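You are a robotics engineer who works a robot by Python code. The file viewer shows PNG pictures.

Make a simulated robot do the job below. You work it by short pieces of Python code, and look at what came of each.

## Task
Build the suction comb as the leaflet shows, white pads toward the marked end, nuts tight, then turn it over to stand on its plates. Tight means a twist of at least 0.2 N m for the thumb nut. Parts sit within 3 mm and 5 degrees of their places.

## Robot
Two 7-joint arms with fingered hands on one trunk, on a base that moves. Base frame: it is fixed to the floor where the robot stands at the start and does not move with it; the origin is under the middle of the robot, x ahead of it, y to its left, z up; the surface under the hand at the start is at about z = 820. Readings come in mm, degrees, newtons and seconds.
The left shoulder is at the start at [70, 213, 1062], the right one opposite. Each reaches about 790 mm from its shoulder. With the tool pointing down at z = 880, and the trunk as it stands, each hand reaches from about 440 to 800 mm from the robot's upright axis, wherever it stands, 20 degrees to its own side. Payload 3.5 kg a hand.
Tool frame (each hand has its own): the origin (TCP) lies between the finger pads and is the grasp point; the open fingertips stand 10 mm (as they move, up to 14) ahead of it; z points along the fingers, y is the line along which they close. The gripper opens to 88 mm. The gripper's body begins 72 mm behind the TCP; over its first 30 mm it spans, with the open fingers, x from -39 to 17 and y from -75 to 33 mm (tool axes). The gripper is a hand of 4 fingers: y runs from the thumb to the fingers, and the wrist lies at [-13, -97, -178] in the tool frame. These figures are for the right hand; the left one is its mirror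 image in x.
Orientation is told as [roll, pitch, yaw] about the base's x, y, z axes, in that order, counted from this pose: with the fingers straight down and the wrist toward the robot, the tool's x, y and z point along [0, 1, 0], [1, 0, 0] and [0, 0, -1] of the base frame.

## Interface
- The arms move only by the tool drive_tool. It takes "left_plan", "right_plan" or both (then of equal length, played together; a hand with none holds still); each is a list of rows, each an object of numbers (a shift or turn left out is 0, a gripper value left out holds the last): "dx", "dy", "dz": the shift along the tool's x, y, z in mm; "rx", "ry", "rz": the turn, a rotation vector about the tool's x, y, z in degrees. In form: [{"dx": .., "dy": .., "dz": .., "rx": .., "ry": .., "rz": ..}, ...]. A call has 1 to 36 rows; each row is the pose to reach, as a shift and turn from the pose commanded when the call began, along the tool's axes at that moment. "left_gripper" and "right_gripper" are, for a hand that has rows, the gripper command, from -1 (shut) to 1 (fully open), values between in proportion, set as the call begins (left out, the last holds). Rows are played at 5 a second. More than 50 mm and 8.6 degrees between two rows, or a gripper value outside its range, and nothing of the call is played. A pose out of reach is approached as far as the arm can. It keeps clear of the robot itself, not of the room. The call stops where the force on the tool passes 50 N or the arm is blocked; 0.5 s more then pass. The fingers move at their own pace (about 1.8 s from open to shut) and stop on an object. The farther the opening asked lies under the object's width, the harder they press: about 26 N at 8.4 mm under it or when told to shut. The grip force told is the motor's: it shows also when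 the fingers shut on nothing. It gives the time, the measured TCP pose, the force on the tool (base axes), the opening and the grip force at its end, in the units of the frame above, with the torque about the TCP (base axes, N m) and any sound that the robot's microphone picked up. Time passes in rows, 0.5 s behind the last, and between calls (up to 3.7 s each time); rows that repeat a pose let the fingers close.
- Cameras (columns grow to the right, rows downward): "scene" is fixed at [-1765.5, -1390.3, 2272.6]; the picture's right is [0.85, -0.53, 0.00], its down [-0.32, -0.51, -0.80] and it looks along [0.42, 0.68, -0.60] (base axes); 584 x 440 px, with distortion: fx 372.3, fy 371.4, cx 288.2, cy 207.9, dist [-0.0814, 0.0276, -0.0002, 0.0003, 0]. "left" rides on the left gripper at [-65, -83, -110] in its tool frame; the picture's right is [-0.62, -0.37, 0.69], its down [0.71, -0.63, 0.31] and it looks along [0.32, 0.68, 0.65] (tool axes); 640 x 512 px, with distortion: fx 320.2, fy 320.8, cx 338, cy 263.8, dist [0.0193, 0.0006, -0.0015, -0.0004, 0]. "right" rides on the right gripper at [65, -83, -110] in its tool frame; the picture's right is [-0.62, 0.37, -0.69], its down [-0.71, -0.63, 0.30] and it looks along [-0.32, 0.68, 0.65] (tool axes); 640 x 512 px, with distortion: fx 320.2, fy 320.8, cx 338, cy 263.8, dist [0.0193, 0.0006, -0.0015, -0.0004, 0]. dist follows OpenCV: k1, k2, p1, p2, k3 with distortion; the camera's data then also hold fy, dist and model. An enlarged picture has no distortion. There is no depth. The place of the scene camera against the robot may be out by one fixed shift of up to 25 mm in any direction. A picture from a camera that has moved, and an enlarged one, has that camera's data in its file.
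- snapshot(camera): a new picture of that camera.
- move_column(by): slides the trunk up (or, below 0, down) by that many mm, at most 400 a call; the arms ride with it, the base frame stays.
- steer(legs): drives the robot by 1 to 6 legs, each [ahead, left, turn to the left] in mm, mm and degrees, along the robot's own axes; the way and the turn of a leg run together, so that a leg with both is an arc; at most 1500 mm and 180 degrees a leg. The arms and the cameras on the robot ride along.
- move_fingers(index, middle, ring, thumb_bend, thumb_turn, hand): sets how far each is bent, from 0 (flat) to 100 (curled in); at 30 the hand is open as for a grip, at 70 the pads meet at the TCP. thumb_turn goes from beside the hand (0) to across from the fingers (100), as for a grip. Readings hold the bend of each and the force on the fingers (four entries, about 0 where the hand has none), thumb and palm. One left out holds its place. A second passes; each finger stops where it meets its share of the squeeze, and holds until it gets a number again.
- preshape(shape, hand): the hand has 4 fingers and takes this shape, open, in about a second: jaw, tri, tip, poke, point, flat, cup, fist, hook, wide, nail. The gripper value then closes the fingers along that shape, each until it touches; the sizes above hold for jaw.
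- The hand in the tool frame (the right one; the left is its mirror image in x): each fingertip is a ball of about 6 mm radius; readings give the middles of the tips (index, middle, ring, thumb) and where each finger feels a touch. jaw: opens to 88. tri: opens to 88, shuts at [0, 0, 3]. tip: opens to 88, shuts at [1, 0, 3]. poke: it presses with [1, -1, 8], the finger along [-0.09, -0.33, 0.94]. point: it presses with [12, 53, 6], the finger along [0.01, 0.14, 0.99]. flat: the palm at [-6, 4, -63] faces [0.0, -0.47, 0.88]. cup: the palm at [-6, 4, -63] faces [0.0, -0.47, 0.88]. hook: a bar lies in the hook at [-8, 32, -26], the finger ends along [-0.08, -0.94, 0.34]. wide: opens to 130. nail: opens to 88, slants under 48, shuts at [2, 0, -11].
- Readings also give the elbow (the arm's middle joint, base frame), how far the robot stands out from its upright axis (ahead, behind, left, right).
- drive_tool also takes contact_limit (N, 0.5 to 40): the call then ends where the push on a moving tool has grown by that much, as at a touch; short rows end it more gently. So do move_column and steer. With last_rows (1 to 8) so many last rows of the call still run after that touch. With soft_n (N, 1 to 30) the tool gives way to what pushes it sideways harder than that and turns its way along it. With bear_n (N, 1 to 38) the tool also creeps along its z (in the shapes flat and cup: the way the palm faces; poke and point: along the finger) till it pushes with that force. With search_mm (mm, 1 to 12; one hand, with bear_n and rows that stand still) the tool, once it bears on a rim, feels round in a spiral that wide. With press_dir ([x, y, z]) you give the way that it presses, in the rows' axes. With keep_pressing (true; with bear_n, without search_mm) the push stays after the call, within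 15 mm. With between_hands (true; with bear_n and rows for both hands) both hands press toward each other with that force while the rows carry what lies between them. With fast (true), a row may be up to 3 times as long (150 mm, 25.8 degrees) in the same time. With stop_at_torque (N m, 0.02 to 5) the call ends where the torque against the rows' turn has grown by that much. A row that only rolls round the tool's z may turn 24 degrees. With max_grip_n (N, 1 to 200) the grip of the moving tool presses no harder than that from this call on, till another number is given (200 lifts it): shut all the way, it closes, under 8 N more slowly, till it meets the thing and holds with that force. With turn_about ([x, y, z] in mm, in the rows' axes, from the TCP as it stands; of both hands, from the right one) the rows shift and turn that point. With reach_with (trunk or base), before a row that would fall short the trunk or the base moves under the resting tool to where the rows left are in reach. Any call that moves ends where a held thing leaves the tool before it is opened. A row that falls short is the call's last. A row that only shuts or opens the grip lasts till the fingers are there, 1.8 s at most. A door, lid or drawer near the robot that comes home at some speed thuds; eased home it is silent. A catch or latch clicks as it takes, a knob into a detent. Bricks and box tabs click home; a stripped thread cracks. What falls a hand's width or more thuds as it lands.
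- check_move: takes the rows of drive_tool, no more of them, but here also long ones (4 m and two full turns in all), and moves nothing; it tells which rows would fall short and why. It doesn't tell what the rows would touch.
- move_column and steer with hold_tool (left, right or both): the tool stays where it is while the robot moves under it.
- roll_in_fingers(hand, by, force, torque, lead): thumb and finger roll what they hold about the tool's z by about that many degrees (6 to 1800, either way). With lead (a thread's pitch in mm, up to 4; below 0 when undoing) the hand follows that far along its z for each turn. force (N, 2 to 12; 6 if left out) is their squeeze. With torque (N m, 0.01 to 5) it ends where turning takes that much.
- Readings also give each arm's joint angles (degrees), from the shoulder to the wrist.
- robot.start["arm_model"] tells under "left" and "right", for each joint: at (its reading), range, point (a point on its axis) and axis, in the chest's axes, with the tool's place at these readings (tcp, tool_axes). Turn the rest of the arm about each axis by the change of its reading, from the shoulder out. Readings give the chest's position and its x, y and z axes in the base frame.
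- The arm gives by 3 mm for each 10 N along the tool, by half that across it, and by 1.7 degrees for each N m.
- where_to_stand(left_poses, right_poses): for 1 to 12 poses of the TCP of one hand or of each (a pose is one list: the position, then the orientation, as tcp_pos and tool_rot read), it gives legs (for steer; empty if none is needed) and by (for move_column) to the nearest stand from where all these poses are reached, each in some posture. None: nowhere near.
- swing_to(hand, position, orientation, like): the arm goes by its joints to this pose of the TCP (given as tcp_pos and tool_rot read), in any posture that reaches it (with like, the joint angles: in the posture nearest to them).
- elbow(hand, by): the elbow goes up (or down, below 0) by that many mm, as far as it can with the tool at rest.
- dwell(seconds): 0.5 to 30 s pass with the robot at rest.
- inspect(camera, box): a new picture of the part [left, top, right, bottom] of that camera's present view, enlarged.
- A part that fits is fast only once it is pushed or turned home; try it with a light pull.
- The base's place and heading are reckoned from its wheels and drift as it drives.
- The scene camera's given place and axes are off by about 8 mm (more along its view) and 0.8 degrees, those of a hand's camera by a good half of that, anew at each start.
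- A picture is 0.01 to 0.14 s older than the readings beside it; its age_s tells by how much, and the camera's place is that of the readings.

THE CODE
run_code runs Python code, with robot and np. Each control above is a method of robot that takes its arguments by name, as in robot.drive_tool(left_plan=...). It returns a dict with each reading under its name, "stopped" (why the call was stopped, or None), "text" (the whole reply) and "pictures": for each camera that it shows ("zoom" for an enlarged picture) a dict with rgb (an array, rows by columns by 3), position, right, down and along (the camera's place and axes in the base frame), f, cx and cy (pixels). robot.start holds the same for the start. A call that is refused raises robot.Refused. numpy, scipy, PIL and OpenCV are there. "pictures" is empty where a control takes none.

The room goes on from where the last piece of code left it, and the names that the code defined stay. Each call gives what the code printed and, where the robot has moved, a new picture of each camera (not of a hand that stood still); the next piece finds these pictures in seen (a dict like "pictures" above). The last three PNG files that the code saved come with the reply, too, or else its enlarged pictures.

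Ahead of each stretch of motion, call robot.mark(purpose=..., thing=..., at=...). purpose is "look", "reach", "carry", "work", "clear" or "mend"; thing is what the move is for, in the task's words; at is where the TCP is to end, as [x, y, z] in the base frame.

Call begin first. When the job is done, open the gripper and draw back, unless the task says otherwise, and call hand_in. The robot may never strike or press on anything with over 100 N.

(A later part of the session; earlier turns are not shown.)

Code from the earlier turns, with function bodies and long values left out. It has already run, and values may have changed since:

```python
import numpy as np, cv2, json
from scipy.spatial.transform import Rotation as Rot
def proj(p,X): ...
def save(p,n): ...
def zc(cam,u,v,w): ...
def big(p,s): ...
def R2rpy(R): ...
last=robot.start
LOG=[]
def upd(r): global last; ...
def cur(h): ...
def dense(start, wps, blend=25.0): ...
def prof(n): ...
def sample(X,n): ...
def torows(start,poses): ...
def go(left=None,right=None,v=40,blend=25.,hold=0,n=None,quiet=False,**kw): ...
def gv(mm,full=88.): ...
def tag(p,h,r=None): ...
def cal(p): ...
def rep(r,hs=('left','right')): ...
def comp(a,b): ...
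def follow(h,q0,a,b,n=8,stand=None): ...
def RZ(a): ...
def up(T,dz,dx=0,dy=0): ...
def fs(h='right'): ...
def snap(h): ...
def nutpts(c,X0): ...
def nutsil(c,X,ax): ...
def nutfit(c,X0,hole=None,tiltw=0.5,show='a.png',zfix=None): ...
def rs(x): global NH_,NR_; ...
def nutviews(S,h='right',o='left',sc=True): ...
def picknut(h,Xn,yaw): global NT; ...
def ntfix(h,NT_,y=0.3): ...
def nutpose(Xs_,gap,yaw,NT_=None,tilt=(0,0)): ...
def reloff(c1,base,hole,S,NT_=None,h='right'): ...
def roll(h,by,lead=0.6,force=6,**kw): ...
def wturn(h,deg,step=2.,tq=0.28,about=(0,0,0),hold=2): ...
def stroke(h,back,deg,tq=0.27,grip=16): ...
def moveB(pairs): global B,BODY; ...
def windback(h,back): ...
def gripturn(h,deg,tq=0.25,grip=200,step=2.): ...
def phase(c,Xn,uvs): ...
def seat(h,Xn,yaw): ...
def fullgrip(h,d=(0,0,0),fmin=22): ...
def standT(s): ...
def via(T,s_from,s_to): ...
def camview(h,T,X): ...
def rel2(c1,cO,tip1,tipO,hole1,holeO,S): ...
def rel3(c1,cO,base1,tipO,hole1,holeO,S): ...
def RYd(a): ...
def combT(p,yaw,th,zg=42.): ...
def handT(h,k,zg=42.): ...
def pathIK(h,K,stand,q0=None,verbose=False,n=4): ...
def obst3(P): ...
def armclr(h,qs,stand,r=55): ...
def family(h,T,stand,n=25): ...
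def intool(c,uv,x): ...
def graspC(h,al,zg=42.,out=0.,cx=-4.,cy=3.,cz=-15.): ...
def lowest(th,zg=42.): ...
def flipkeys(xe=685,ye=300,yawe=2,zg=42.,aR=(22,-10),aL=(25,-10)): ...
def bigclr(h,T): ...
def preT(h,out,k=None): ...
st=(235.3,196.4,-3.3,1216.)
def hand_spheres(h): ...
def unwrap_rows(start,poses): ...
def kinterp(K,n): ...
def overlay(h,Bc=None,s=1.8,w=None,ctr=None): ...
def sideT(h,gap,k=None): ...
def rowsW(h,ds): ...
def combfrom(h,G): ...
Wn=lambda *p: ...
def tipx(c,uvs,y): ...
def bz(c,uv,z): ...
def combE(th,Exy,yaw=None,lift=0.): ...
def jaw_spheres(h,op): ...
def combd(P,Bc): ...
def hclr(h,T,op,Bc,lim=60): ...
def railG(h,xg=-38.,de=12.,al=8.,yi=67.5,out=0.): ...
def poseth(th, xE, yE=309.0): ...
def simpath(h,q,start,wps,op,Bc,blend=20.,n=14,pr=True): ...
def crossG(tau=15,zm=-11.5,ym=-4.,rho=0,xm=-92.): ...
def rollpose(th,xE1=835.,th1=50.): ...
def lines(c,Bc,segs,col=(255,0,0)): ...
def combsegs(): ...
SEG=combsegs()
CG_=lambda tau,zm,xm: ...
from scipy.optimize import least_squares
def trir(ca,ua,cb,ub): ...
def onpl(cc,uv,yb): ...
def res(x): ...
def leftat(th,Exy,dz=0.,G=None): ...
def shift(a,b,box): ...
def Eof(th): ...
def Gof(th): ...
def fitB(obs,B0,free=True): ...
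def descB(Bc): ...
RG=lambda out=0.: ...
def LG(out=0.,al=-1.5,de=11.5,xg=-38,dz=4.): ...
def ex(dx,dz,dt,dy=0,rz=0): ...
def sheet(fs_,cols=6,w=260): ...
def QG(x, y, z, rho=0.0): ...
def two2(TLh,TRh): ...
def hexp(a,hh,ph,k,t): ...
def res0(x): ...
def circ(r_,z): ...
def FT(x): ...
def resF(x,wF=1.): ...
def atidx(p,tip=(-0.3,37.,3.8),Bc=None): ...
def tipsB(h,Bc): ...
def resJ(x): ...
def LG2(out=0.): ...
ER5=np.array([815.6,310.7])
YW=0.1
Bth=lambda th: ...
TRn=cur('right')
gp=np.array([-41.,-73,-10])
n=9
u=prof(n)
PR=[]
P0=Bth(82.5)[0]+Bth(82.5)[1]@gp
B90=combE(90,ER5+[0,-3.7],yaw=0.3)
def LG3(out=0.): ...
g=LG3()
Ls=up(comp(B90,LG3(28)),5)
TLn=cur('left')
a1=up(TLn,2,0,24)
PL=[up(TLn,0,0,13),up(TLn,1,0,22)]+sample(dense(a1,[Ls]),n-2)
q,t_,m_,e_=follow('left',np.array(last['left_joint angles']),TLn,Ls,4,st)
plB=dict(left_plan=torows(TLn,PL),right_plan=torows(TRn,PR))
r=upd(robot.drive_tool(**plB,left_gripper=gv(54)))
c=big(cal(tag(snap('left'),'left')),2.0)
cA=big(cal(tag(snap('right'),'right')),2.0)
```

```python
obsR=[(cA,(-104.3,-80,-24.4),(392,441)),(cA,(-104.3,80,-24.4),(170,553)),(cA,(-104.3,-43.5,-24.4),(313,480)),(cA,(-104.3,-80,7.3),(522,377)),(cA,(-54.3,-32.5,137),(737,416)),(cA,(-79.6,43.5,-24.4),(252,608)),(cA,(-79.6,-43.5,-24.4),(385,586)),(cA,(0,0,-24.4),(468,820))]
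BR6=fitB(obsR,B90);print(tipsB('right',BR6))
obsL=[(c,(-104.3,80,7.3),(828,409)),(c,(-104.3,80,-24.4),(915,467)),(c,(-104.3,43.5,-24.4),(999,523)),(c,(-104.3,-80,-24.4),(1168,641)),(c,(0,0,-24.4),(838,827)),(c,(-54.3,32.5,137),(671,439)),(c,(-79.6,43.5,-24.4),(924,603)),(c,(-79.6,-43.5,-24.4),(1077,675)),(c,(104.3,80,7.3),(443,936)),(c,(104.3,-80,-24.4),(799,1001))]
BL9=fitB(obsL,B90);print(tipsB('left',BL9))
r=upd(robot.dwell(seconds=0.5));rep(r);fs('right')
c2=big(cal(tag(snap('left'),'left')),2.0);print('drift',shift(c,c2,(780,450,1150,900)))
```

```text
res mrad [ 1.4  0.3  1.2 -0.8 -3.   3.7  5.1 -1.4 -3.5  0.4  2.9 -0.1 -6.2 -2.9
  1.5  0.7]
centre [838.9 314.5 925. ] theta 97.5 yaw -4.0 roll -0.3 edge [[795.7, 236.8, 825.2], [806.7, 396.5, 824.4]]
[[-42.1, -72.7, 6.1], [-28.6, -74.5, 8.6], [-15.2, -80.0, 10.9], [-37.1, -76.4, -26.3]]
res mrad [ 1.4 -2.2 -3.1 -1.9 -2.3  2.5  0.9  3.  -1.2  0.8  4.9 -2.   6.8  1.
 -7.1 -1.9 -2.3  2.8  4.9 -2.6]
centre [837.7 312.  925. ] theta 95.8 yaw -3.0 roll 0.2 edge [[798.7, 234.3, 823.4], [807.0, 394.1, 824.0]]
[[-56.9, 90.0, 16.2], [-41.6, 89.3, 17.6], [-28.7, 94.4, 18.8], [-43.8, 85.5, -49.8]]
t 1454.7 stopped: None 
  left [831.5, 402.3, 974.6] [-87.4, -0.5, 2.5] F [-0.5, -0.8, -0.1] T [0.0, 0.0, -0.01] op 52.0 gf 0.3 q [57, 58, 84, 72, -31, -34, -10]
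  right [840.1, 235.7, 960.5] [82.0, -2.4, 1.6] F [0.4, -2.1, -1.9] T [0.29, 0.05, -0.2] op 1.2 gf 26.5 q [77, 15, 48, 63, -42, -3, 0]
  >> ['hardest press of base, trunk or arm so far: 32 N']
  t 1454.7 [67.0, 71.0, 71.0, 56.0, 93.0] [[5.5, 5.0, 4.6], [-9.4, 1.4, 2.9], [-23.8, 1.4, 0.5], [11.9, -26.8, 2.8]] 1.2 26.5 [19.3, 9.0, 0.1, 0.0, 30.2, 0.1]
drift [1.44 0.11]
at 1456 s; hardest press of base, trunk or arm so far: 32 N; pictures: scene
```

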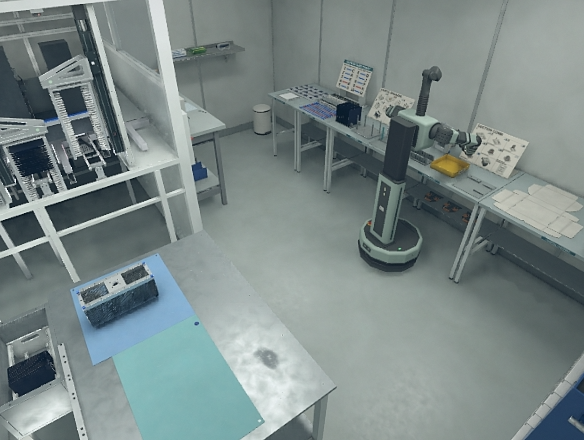

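```python
def LG4(out=0.):
    g=railG('left',-33,0.5,-3.,69.3,out);return (g[0]+[0,0,0.5],g[1])
g=LG4();print([(g[0]+g[1]@np.array(t)).round(1).tolist() for t in((-5,18,3.2),(9,18,3.5),(23,18,1),(0,-22,2.5))])
W_=[comp(BL9,LG4(14)),comp(BL9,LG4(0))]
q,t_,m_,e_=follow('left',np.array(last['left_joint angles']),cur('left'),W_[-1],4,st);cl_=armclr('left',[q],st);print(W_[-1][0].round(),q.round(),cl_,hclr('left',W_[0],52,BL9))
assert cl_.get('posts',99)>18
r=go(left=W_,v=6,blend=8,contact_limit=3);rep(r,['right']);fs('left');fs('right');print(tipsB('left',BL9));print(last['left_elbow'],armclr('left',[np.array(last['left_joint angles'])],st))
c=big(cal(tag(snap('left'),'left')),2.0);save(lines(c,BL9,SEG),'a.png')
```

```text
[[-43.8, 69.6, 9.9], [-29.8, 69.4, 9.9], [-15.8, 72.0, 9.8], [-38.8, 68.2, -30.1]]
[837. 384. 965.] [ 63.  52.  74.  65. -36. -35.   1.] {'posts': 32} {'rail': (10.6, 15), 'bar': (10.2, 0), 'cross': (52.2, 15), 'stack': (15.5, 0), 'nut': (30.3, 0), 'handle': (53.2, 22)}
t 1463.2 stopped: None 
  left [838.0, 384.7, 967.5] [-89.2, 6.0, 0.2] F [0.5, -0.9, -0.2] T [-0.01, -0.03, 0.02] op 52.0 gf 0.0 q [59, 55, 84, 70, -27, -35, -6]
  >> ['hardest press of base, trunk or arm so far: 32 N']
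t 1463.2 stopped: None 
  right [841.3, 235.6, 961.4] [82.0, -2.4, 1.6] F [0.8, -2.5, -1.8] T [0.27, 0.06, -0.17] op 1.2 gf 25.6 q [77, 16, 48, 63, -42, -3, 0]
  >> ['hardest press of base, trunk or arm so far: 32 N']
  t 1463.2 [45.0, 46.0, 46.0, 48.0, 100.0] [[-5.6, 32.7, 3.2], [9.7, 32.4, 4.5], [22.9, 32.7, 0.0], [0.3, -34.4, 1.5]] 52.0 0.0 [0.1, 0.0, 0.0, 0.0, 0.0, 0.0]
  t 1463.2 [67.0, 72.0, 71.0, 56.0, 91.0] [[4.5, 5.9, 3.7], [-9.2, 0.2, 2.8], [-22.6, 0.9, 0.1], [14.8, -25.3, 2.9]] 1.2 25.6 [20.7, 8.3, 0.1, 0.0, 30.1, 0.0]
[[-47.1, 71.4, 25.1], [-31.8, 70.1, 24.8], [-18.7, 74.7, 24.8], [-41.5, 69.4, -42.0]]
[494.0, 618.5, 1116.4] {'posts': 31}
at 1464 s; hardest press of base, trunk or arm so far: 32 N; pictures: scene, left, a.png
```

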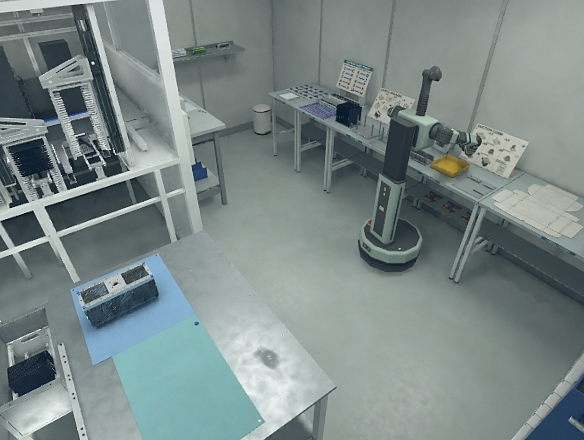

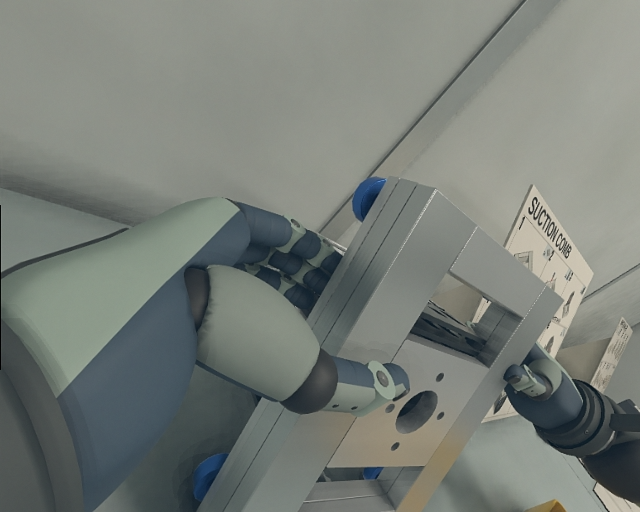

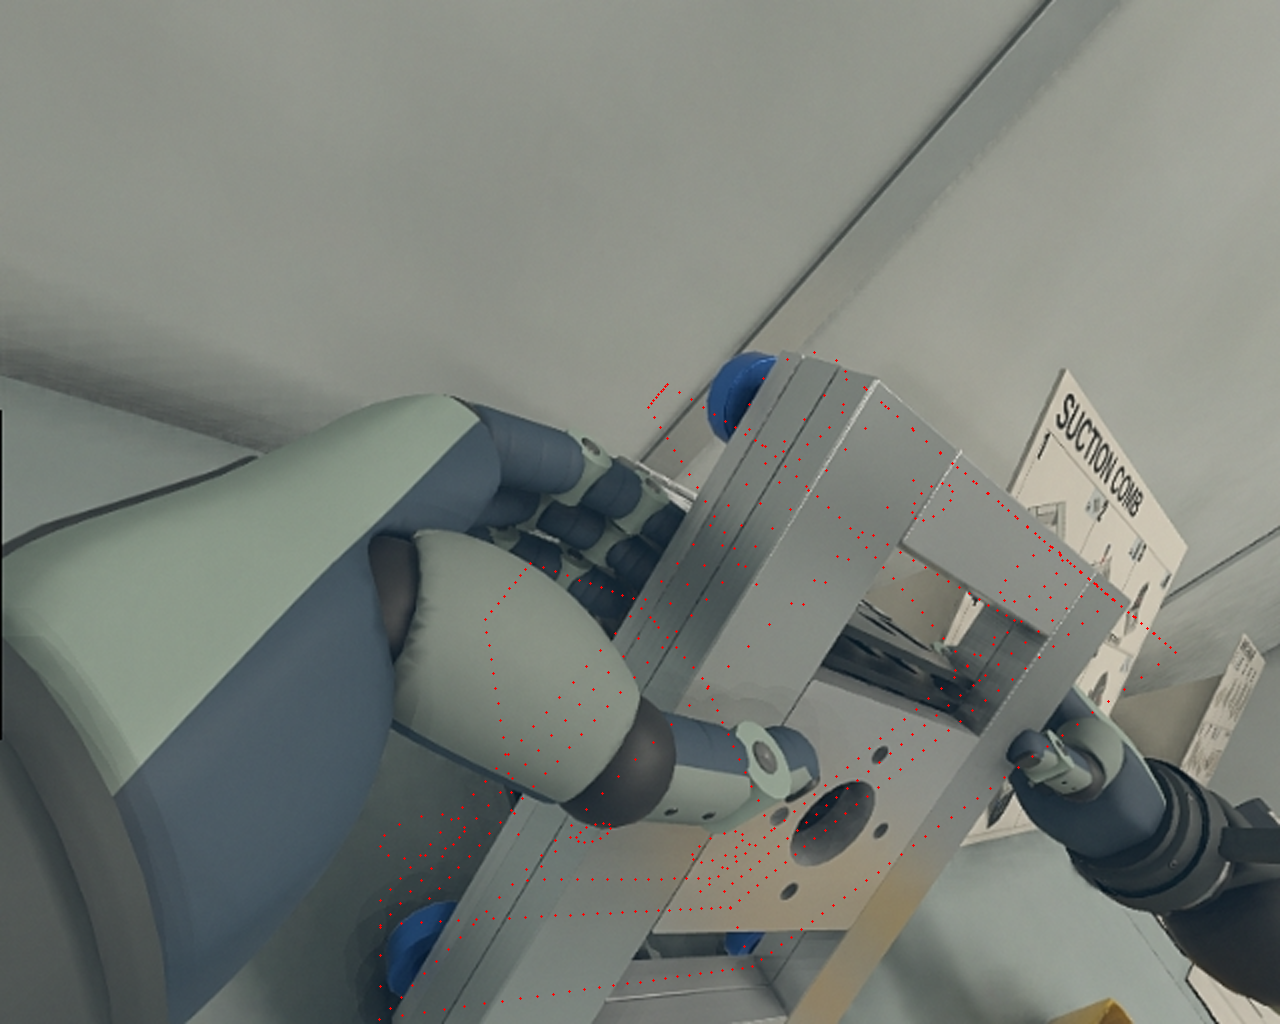

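```python
obsL=[(c,(-104.3,80,7.3),(781,351)),(c,(-104.3,80,-24.4),(877,382)),(c,(-104.3,43.5,-24.4),(960,452)),(c,(-104.3,-80,-24.4),(1130,601)),(c,(-104.3,-43.5,-24.4),(1095,571)),(c,(0,0,-24.4),(833,823)),(c,(-79.6,43.5,-24.4),(901,541)),(c,(-79.6,-43.5,-24.4),(1049,638))]
BL10=fitB(obsL,BL9);print(tipsB('left',BL10),tipsB('right',BL10))
print('far plate tips z',[(BL10[0]+BL10[1]@[54.3,y,137]).round(1) for y in(-32.5,32.5)],'nuts',[(BL10[0]+BL10[1]@[104.8,y,21]).round(1) for y in(-71.9,71.9)])
cA=big(cal(tag(snap('right'),'right')),2.0);save(lines(cA,BL10,SEG),'b.png')
z=zc('scene',*proj(snap('scene'),[850,300,900]),98);save(big(z,1.7),'c.png')
```

```text
res mrad [ 2.5  2.4 -3.3 -5.4  1.2  3.   2.7  2.4 -2.2 -2.3 -1.1  0.4  2.5  3.9
 -2.3 -4.2]
centre [831.5 309.7 925.7] theta 111.7 yaw -5.1 roll -0.1 edge [[763.4, 235.2, 838.0], [777.7, 394.6, 837.6]]
[[-53.2, 75.0, 14.4], [-38.4, 73.8, 18.3], [-25.7, 78.3, 21.8], [-29.4, 70.5, -48.5]] [[-44.8, -68.1, 5.3], [-30.4, -71.4, 5.9], [-19.1, -75.8, 12.3], [-41.6, -71.2, -27.3]]
far plate tips z [array([935.4, 267.5, 824.7]), array([941.2, 332.3, 824.5])] nuts [array([806. , 239.5, 820.7]), array([818.8, 382.8, 820.4])]
at 1471 s; hardest press of base, trunk or arm so far: 32 N; pictures: b.png, c.png
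```

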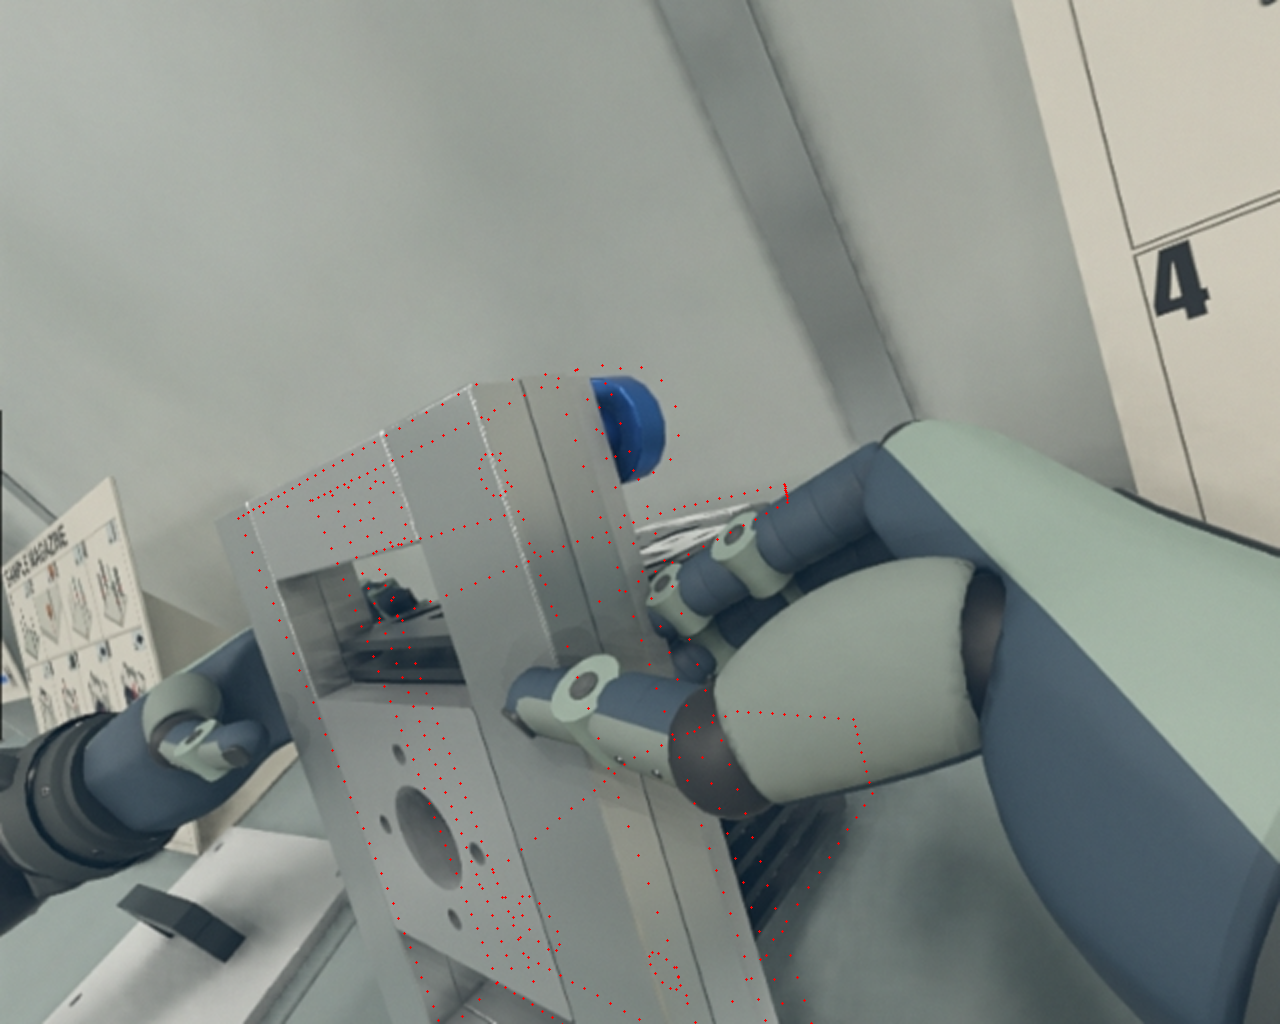

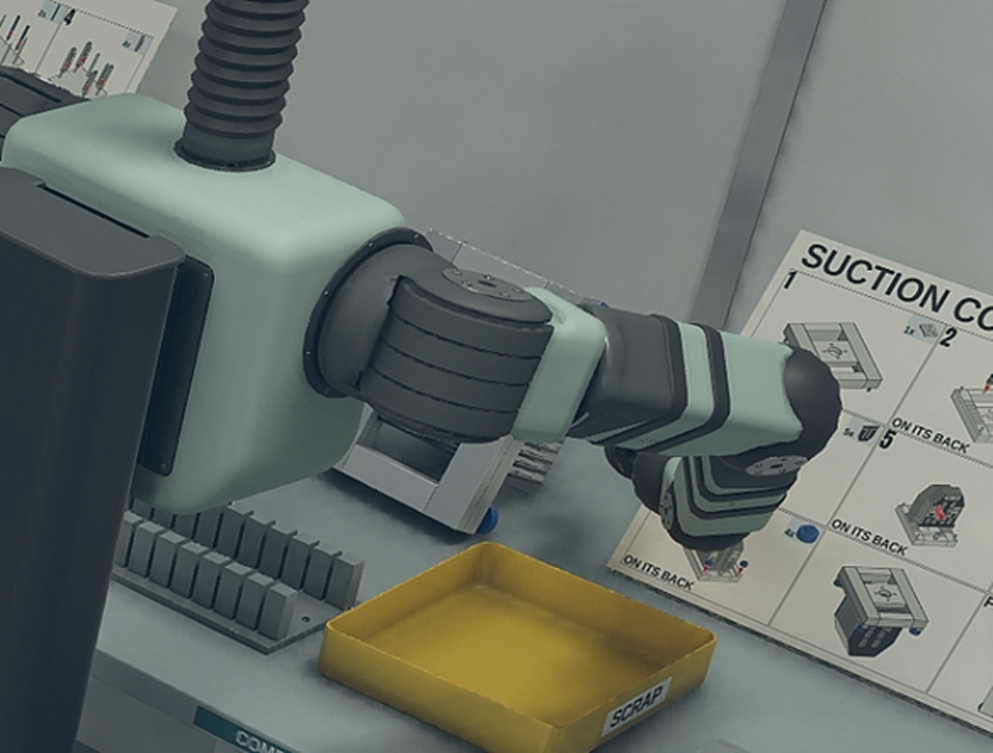

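```python
def fitB2(obs,B0,sup,w=3.):
    def mk(x): return (B0[0]+x[:3],Rot.from_rotvec(np.radians(x[3:6])).as_matrix()@B0[1])
    def res(x):
        Bc=mk(x);zs=np.array([(Bc[0]+Bc[1]@np.array(p))[2] for p in sup])
        return np.concatenate([(np.array(proj(cc,Bc[0]+Bc[1]@np.array(p)))-uv)/cc['f']*1000 for cc,p,uv in obs]+[w*(zs-zs.mean()),[0.5*(zs.mean()-820)]])
    s=least_squares(res,np.zeros(6));Bc=mk(s.x);print('res',res(s.x).round(1));descB(Bc);return Bc
SUP=[(54.3,-32.5,137),(54.3,32.5,137),(104.8,-71.9,21),(104.8,71.9,21)]
obsR=[(cA,(-104.3,-80,-24.4),(470,387)),(cA,(-104.3,80,-24.4),(217,521)),(cA,(-104.3,-43.5,-24.4),(382,433)),(cA,(-104.3,43.5,-24.4),(247,504)),(cA,(-104.3,-80,7.3),(589,378)),(cA,(-79.6,43.5,-24.4),(276,582)),(cA,(-79.6,-43.5,-24.4),(418,542)),(cA,(0,0,-24.4),(428,838))]
BR7=fitB2(obsR,BL10,SUP);print(tipsB('right',BR7))
BL11=fitB2(obsL,BL10,SUP);print(tipsB('left',BL11))
def RG5(h,out=0.,xg=1.,de=2.):
    g=railG(h,xg,de,-3.,69.5,out);return (g[0]+[0,0,0.],g[1])
for h,Bc in(('left',BL11),('right',BR7)):
    s=1 if h=='right' else -1;g=RG5(h);T=comp(Bc,g)
    q,t_,m_,e_=follow(h,np.array(last[h+'_joint angles']),cur(h),T,4,st)
    print(h,g[0].round(1),T[0].round(1),R2rpy(T[1]).round(1),q.round(),round(m_),armclr(h,[q],st),hclr(h,T,52,Bc))
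    print([(g[0]+g[1]@np.array(t)).round(1).tolist() for t in((5*s,20,3.2),(-9*s,20,3.5),(-23*s,20,1),(0,-22,2.5))])
```

```text
res [ 0.8 -0.2 -3.8  3.5 -2.7  3.5  4.7  0.8  3.2 -3.5  2.1 -1.4 -3.6  0.3
 -0.3 -2.4 -2.7 -0.  -1.6  4.3  1.4]
centre [826.1 315.4 927.6] theta 113.9 yaw -2.6 roll 0.8 edge [[758.0, 239.5, 841.1], [765.2, 399.4, 843.3]]
[[-45.4, -73.8, 6.2], [-31.0, -77.1, 7.3], [-19.9, -81.7, 13.9], [-40.8, -75.3, -26.3]]
res [ 2.3  4.1 -3.5 -6.9  0.1  1.8  1.2  3.1 -3.8 -2.1  2.7  2.8  3.3  2.4
 -2.2 -3.8  3.6  3.6 -3.5 -3.6  1. ]
centre [830.8 309.3 925.8] theta 112.4 yaw -5.3 roll -0.0 edge [[761.2, 235.5, 838.7], [776.2, 394.8, 838.7]]
[[-53.3, 75.6, 14.1], [-38.5, 74.4, 18.3], [-25.9, 78.9, 21.9], [-28.7, 70.9, -48.4]]
left [-4.9 72.2 -8.7] [831.4 381.8 933.6] [-86.8  22.3  -2.1] [ 68.  52.  69.  65. -23. -37.   8.] 57 {'posts': 41} {'rail': (10.1, 15), 'bar': (9.6, 10), 'stack': (1.7, 0), 'nut': (54.5, 10), 'handle': (57.7, 22)}
[[-9.8, 69.9, 11.4], [4.2, 70.1, 11.4], [18.1, 73.1, 11.3], [-4.8, 68.6, -30.6]]
right [ -4.9 -72.2  -8.7] [816.9 243.4 934.7] [87.5 23.8 -5.5] [ 76.  20.  57.  76. -24.   6.  15.] 39 {} {'rail': (10.1, 15), 'bar': (9.6, 10), 'stack': (1.7, 0), 'nut': (54.5, 10), 'tray': (51.4, 21), 'leaflet': (48.1, 9)}
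[[-9.8, -69.9, 11.4], [4.2, -70.1, 11.4], [18.1, -73.1, 11.3], [-4.8, -68.6, -30.6]]
at 1471 s; hardest press of base, trunk or arm so far: 32 N; pictures: none, as the robot has not moved
```

```python
r=upd(robot.dwell(seconds=0.5));rep(r);fs('right')
c2=big(cal(tag(snap('left'),'left')),2.0);print('drift L',shift(c,c2,(780,450,1130,900)),shift(c,c2,(720,330,940,520)))
cA2=big(cal(tag(snap('right'),'right')),2.0);print('drift R',shift(cA,cA2,(200,400,500,900)))
save(lines(c2,BL11,SEG),'a.png');save(lines(cA2,BR7,SEG),'b.png')
```

```text
t 1471.9 stopped: None 
  left [837.0, 389.9, 965.8] [-88.9, 5.9, 0.2] F [0.6, 4.9, 0.0] T [0.1, -0.04, 0.18] op 52.5 gf 0.1 q [59, 55, 84, 69, -27, -36, -6]
  right [838.5, 237.0, 963.2] [81.3, -2.8, 2.4] F [0.9, -1.4, -0.7] T [0.0, -0.02, 0.04] op 0.0 gf 26.4 q [78, 16, 48, 63, -41, -3, 0]
  >> ['hardest press of base, trunk or arm so far: 32 N']
  t 1471.9 [77.0, 76.0, 71.0, 75.0, 93.0] [[3.1, -14.7, -5.2], [-8.1, -8.9, -2.8], [-22.6, 0.9, 0.1], [14.2, 14.4, -12.0]] 0.0 26.4 [0.0, 0.1, 0.0, 0.1, 0.2, 0.0]
drift L [-1.32 11.86] [2.59 9.  ]
drift R [10.16  7.69]
at 1473 s; hardest press of base, trunk or arm so far: 32 N; pictures: scene, a.png, b.png
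```

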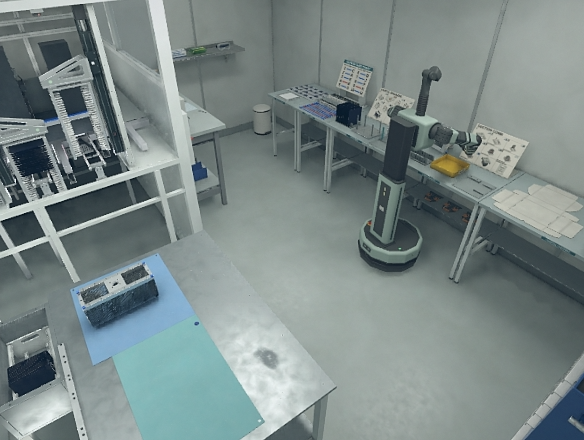

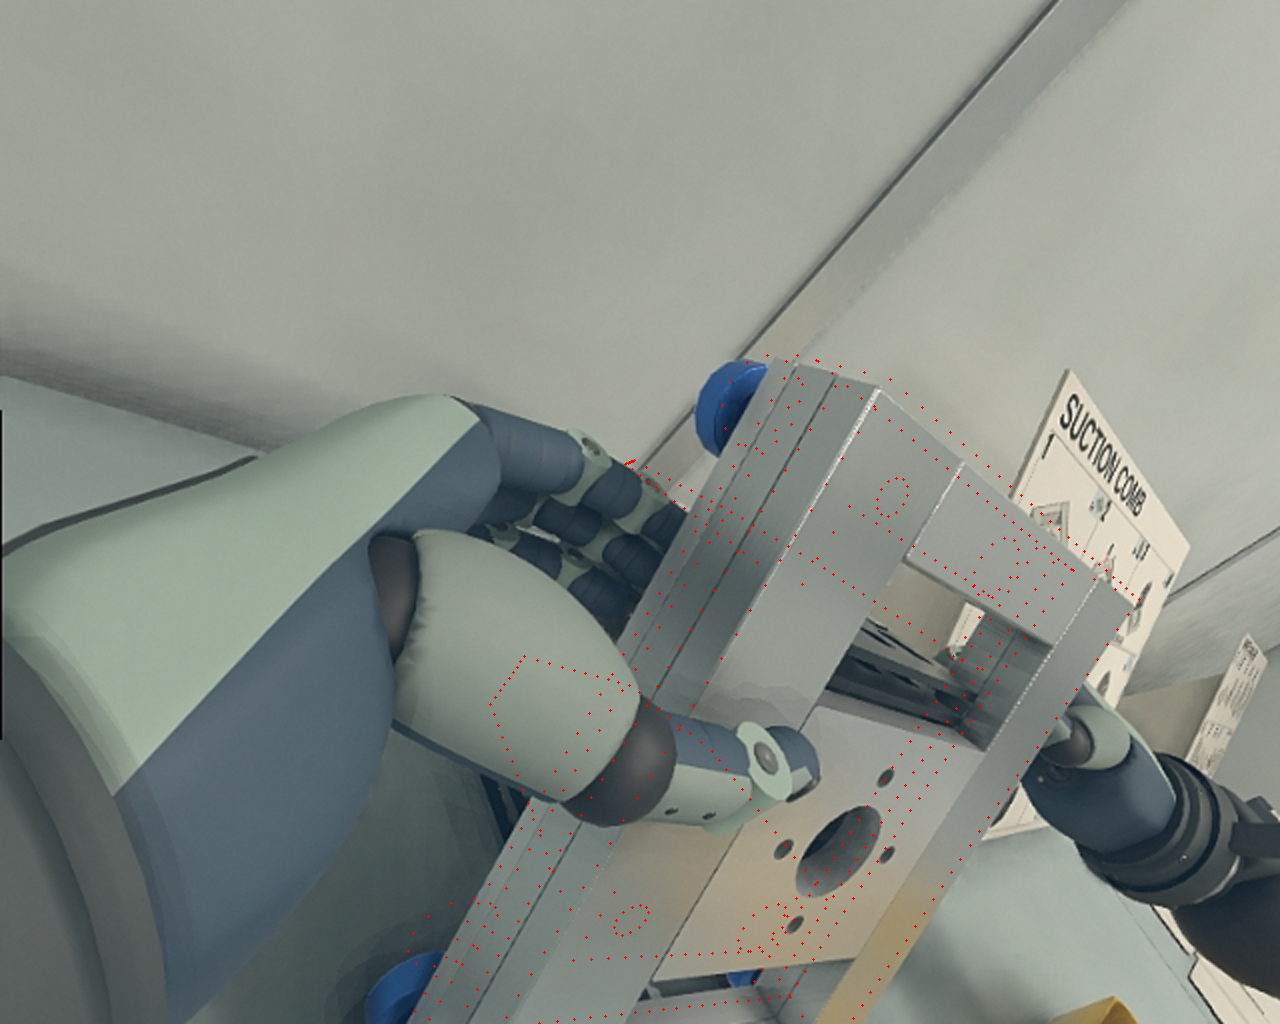

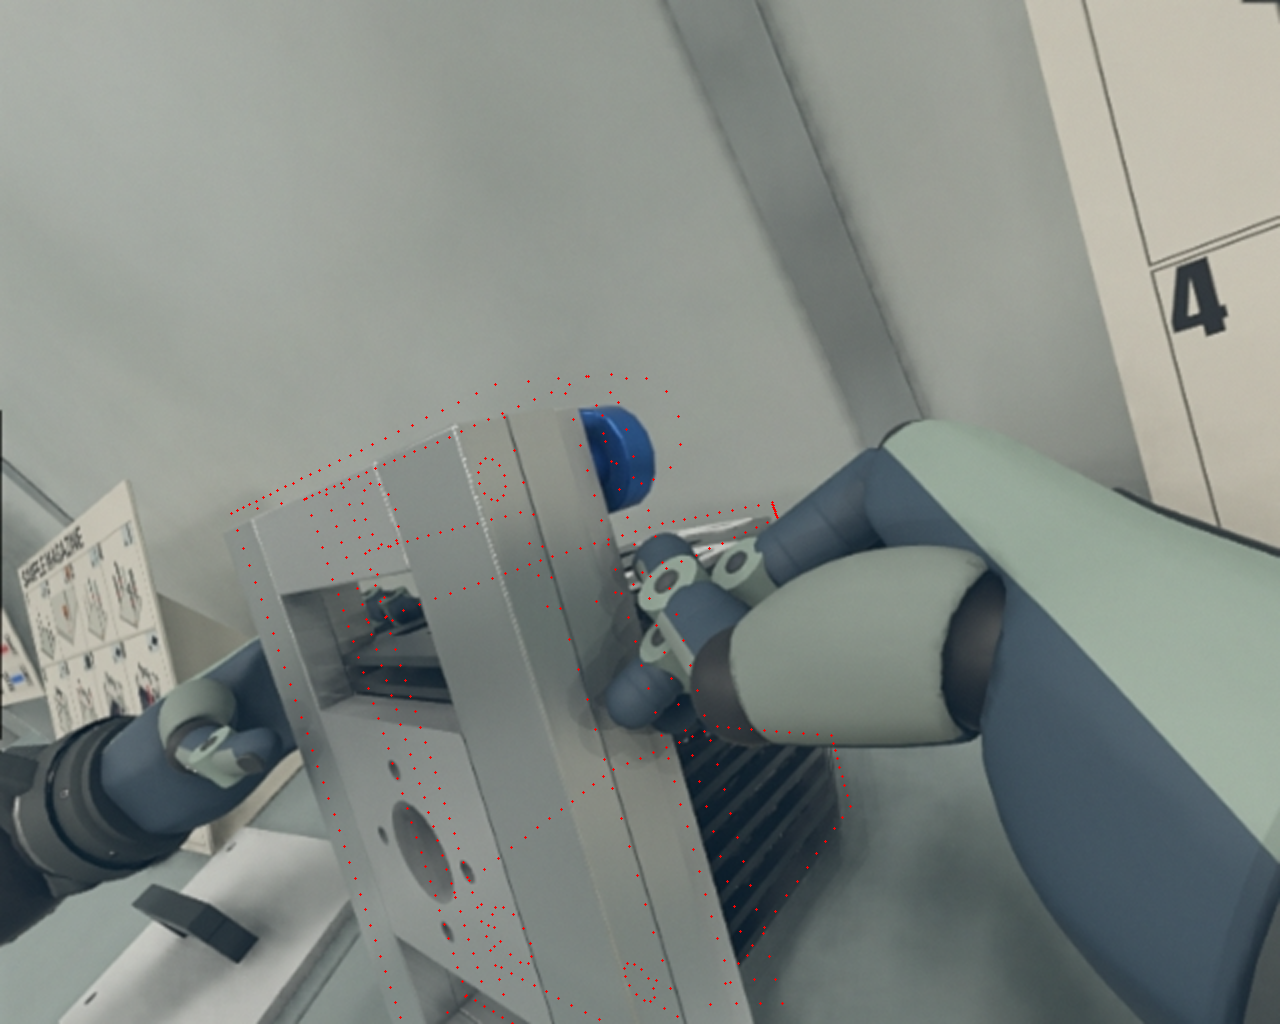

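```python
obsL=[(c2,(-104.3,80,7.3),(775,359)),(c2,(-104.3,80,-24.4),(878,391)),(c2,(-104.3,43.5,-24.4),(962,463)),(c2,(-104.3,-80,-24.4),(1133,609)),(c2,(-104.3,-43.5,-24.4),(1098,580)),(c2,(0,0,-24.4),(838,852)),(c2,(-79.6,43.5,-24.4),(908,556)),(c2,(-79.6,-43.5,-24.4),(1053,646))]
obsR=[(cA2,(-104.3,-80,-24.4),(455,428)),(cA2,(-104.3,80,-24.4),(224,535)),(cA2,(-104.3,-43.5,-24.4),(376,465)),(cA2,(-104.3,43.5,-24.4),(252,520)),(cA2,(-104.3,-80,7.3),(578,409)),(cA2,(-79.6,43.5,-24.4),(283,595)),(cA2,(-79.6,-43.5,-24.4),(412,572)),(cA2,(0,0,-24.4),(423,851))]
BL12=fitB2(obsL,BL11,SUP);print(tipsB('left',BL12));BR8=fitB2(obsR,BR7,SUP);print(tipsB('right',BR8))
fs('left')
WL=[up(cur('left'),0,0,10),comp(BL12,RG5('left',16))];WR=[up(cur('right'),0,0,-20),comp(BR8,RG5('right',20))]
print(WL[-1][0].round(),R2rpy(WL[-1][1]).round(),WR[-1][0].round(),R2rpy(WR[-1][1]).round())
simpath('left',np.array(last['left_joint angles']),cur('left'),WL,52,BL12,n=2,blend=6)
simpath('right',np.array(last['right_joint angles']),WR[0],WR[1:],52,BR8,n=2,blend=6)
```

```text
res [ 1.4  3.8 -2.2 -5.5  4.1  1.2  1.7  0.7 -1.7 -3.7  0.5 -1.1 -2.1  4.2
 -1.4  0.8 -0.3  0.7 -1.4  0.9 -0.4]
centre [822.2 320.1 923.5] theta 113.5 yaw -4.2 roll 0.3 edge [[752.7, 245.4, 837.1], [764.3, 405.0, 838.0]]
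[[-57.5, 70.1, 21.9], [-43.7, 70.7, 26.8], [-30.3, 73.5, 30.2], [-31.7, 66.8, -40.3]]
res [ 2.6 -0.1 -1.2  0.8 -3.3  1.9  5.2  1.3  3.9 -0.1 -2.1  0.8 -6.  -2.
  0.8 -2.2  0.1  0.3 -0.5  0.  -0.5]
centre [820.8 321.5 923.5] theta 113.5 yaw -3.6 roll 0.1 edge [[752.0, 245.9, 837.4], [762.1, 405.5, 837.6]]
[[-42.9, -89.4, -9.1], [-35.2, -88.1, 1.0], [-26.2, -86.3, 16.3], [-66.7, -91.4, 12.0]]
  t 1471.9 [45.0, 45.0, 46.0, 48.0, 100.0] [[-5.6, 32.7, 3.2], [9.1, 33.3, 2.8], [22.9, 32.7, 0.0], [0.3, -34.4, 1.5]] 52.5 0.1 [0.0, 0.0, 0.1, 0.0, 0.0, 0.0]
[822. 409. 933.] [-86.  23.  -1.] [808. 230. 932.] [87. 23. -7.]
   [830. 404. 951.] [-88.  14.  -0.] [ 63  55  75  66 -27 -38   2] 56 0.0 {'posts': 33}
   [822. 409. 933.] [-86.  23.  -1.] [ 68  56  68  66 -23 -38   8] 59 0.0 {'posts': 37}
left len 105 {'rail': (7.6, 15, 0.0), 'bar': (7.2, 0, 0.09), 'cross': (34.5, 0, 0.0), 'stack': (1.4, 5, 0.0), 'nut': (15.7, 1, 0.0)}
   [823. 223. 948.] [85. 10. -2.] [ 77  20  52  72 -33   1   5] 42 0.0 {}
   [808. 230. 932.] [87. 23. -7.] [ 77  22  55  80 -26   8  14] 44 0.0 {}
right len 153 {'rail': (12.1, 15, 0.65), 'bar': (12.3, 0, 0.98), 'stack': (21.8, 0, 0.98), 'nut': (20.1, 0, 0.0), 'leaflet': (15.7, 14, 0.0)}
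at 1473 s; hardest press of base, trunk or arm so far: 32 N; pictures: none, as the robot has not moved
```

```python
Bm=(0.5*(BL12[0]+BR8[0]),combE(113.5,(0,0),yaw=-3.9)[1])
BLm=(Bm[0]+[0.3,-0.8,0],Bm[1]);BRm=(Bm[0]+[-0.3,0.8,0],Bm[1])
TLn=cur('left');TRn=cur('right')
a1=up(TLn,0,0,8);b1=up(TRn,0,-5,-16)
n=7
PL=[up(TLn,0,0,5),a1]+sample(dense(a1,[comp(BLm,RG5('left',14))]),n)
PR=[up(TRn,0,-2,-10),b1]+[b1]+sample(dense(b1,[comp(BRm,RG5('right',16))]),n-1)
robot.mark(purpose='mend',thing='both rails of the suction comb',at=[float(x) for x in comp(BRm,RG5('right'))[0].round()])
r=upd(robot.drive_tool(left_plan=torows(TLn,PL),right_plan=torows(TRn,PR),right_gripper=gv(54)));rep(r);fs('left');fs('right')
print(tipsB('left',BLm),tipsB('right',BRm));print(armclr('left',[np.array(last['left_joint angles'])],st))
c=big(cal(tag(snap('left'),'left')),2.0);save(lines(c,BLm,SEG),'a.png')
cA=big(cal(tag(snap('right'),'right')),2.0);save(lines(cA,BRm,SEG),'b.png')
```

```text
t 1474.9 stopped: None 
  left [820.2, 401.5, 932.4] [-86.7, 23.7, -1.0] F [0.6, -0.2, -1.1] T [0.01, 0.01, 0.0] op 52.8 gf 0.0 q [64, 58, 78, 70, -14, -38, 2]
  right [809.5, 233.7, 932.5] [86.6, 23.4, -7.2] F [0.1, 1.1, -0.2] T [0.0, 0.02, -0.01] op 55.3 gf 0.2 q [79, 21, 51, 81, -28, 11, 16]
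  >> ['hardest press of base, trunk or arm so far: 32 N']
  t 1474.9 [45.0, 46.0, 46.0, 46.0, 99.0] [[-5.6, 32.7, 3.2], [9.1, 33.3, 2.8], [22.9, 32.7, 0.0], [0.3, -34.4, 1.5]] 52.8 0.0 [0.0, 0.0, 0.0, 0.0, 0.0, 0.0]
  t 1474.9 [46.0, 46.0, 45.0, 44.0, 99.0] [[5.0, 32.9, 2.8], [-8.6, 32.9, 2.6], [-23.2, 34.2, 0.3], [0.2, -34.3, 3.4]] 55.3 0.2 [0.1, 0.0, 0.0, 0.0, 0.0, 0.1]
[[-10.7, 79.3, 22.7], [4.0, 80.3, 23.2], [17.7, 83.5, 22.4], [-5.1, 78.1, -44.4]] [[-10.9, -87.3, 24.2], [2.7, -88.0, 24.2], [17.2, -90.9, 25.3], [-6.0, -83.3, -42.9]]
{'posts': 35}
at 1475 s; hardest press of base, trunk or arm so far: 32 N; pictures: scene, right, left, a.png, b.png
```

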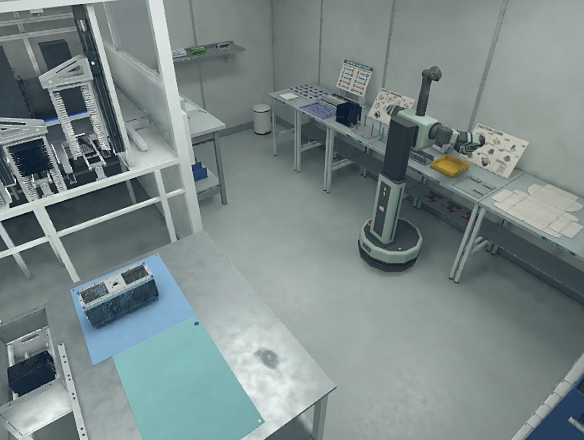

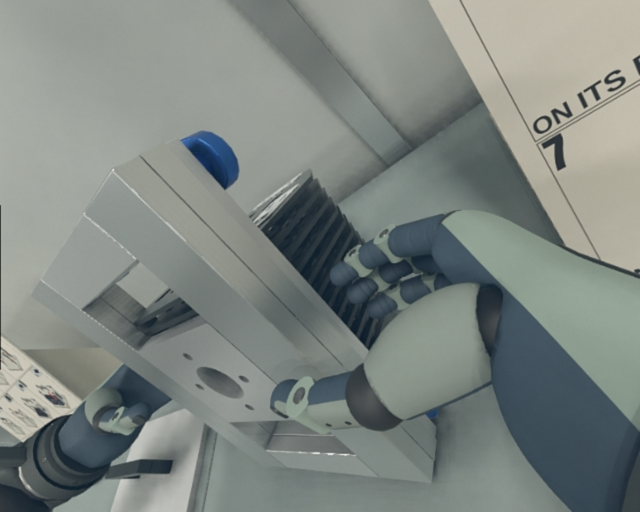

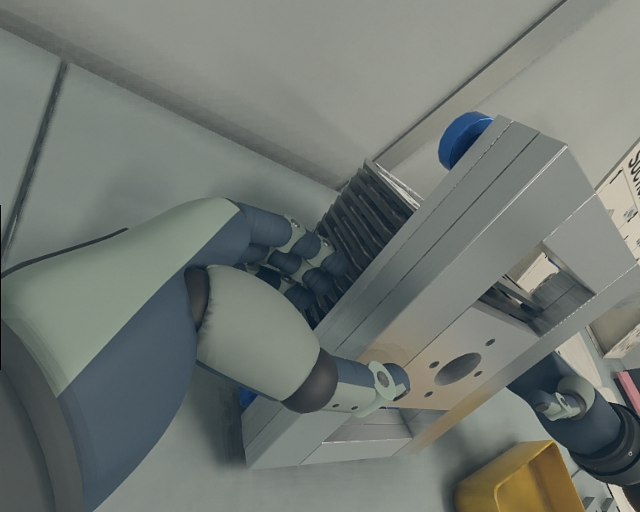

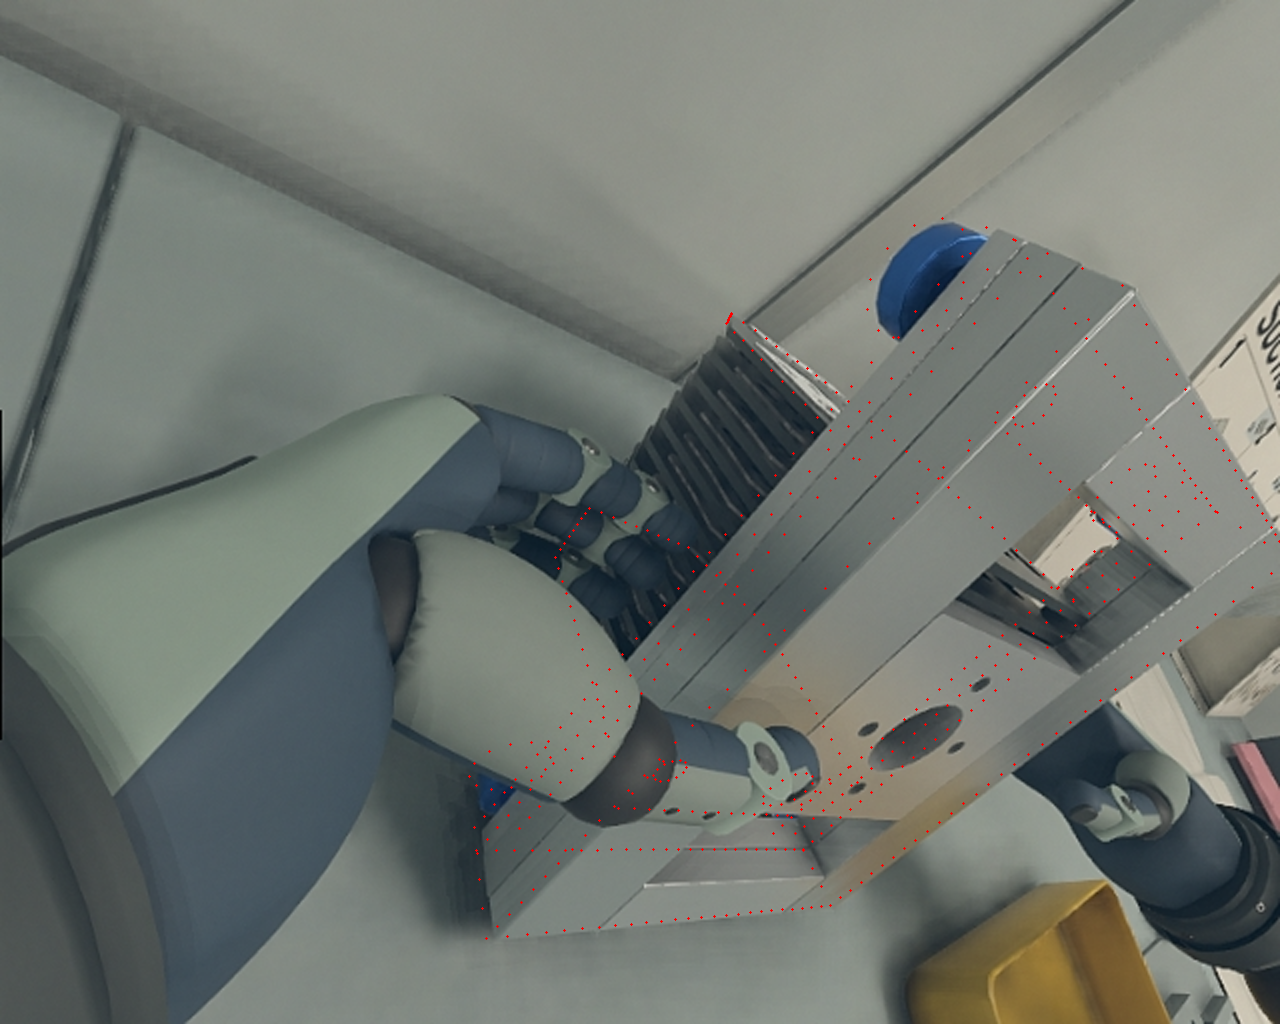

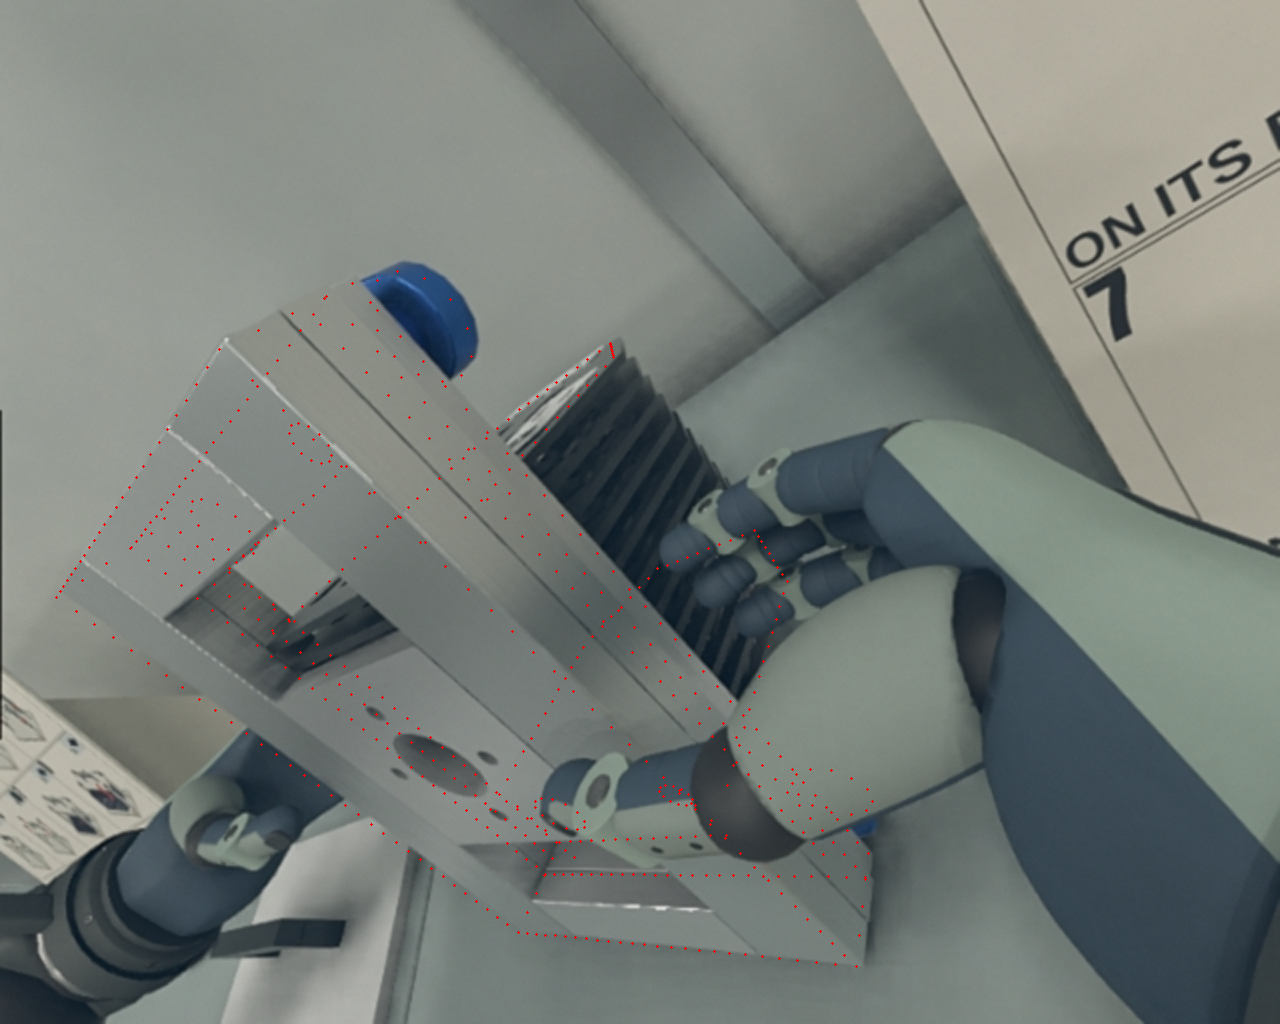

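```python
TLg=comp(BLm,RG5('left',-0.3,1.,1.));TRg=comp(BRm,RG5('right',-0.8,1.,1.))
robot.mark(purpose='reach',thing='both rails of the suction comb',at=[float(x) for x in TRg[0].round()])
r=go(left=[TLg],right=[TRg],v=4.5,contact_limit=3);fs('left');fs('right')
print(tipsB('left',BLm),tipsB('right',BRm));print(armclr('left',[np.array(last['left_joint angles'])],st))
c=big(cal(tag(snap('left'),'left')),2.0);save(lines(c,BLm,SEG),'a.png')
cA=big(cal(tag(snap('right'),'right')),2.0);save(lines(cA,BRm,SEG),'b.png')
```

```text
t 1477.5 stopped: stopped in row 7 (right hand): the force on the tool changed by as much as was asked; the commanded pose now lies on the row's line, as far along as the tool got 
  left [821.2, 393.6, 931.7] [-87.6, 23.2, -0.6] F [1.1, 0.8, 0.4] T [0.04, 0.0, 0.01] op 52.8 gf 0.0 q [63, 57, 78, 71, -16, -36, 2]
  right [809.7, 249.9, 930.9] [87.6, 23.5, -7.6] F [-0.9, -1.5, 1.0] T [-0.07, 0.0, -0.11] op 54.9 gf 0.2 q [78, 19, 52, 80, -28, 12, 16]
  >> ['hardest press of base, trunk or arm so far: 32 N']
  t 1477.5 [45.0, 46.0, 46.0, 46.0, 99.0] [[-5.6, 32.7, 3.2], [9.1, 33.3, 2.8], [22.9, 32.7, 0.0], [0.3, -34.4, 1.5]] 52.8 0.0 [0.1, 0.0, 0.0, 0.0, 0.1, 0.0]
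  t 1477.5 [46.0, 46.0, 45.0, 44.0, 99.0] [[5.0, 32.9, 2.8], [-8.6, 32.9, 2.6], [-23.2, 34.2, 0.3], [0.2, -34.3, 3.4]] 54.9 0.2 [0.0, 2.4, 0.0, 0.0, 0.1, 0.0]
[[-11.0, 71.8, 24.4], [3.7, 72.5, 25.0], [17.5, 75.5, 24.3], [-4.8, 70.0, -42.7]] [[-9.1, -71.4, 24.0], [4.5, -71.8, 24.0], [19.1, -74.4, 25.1], [-4.3, -66.9, -43.1]]
{'posts': 30}
at 1477 s; hardest press of base, trunk or arm so far: 32 N; pictures: scene, right, left, a.png, b.png
```

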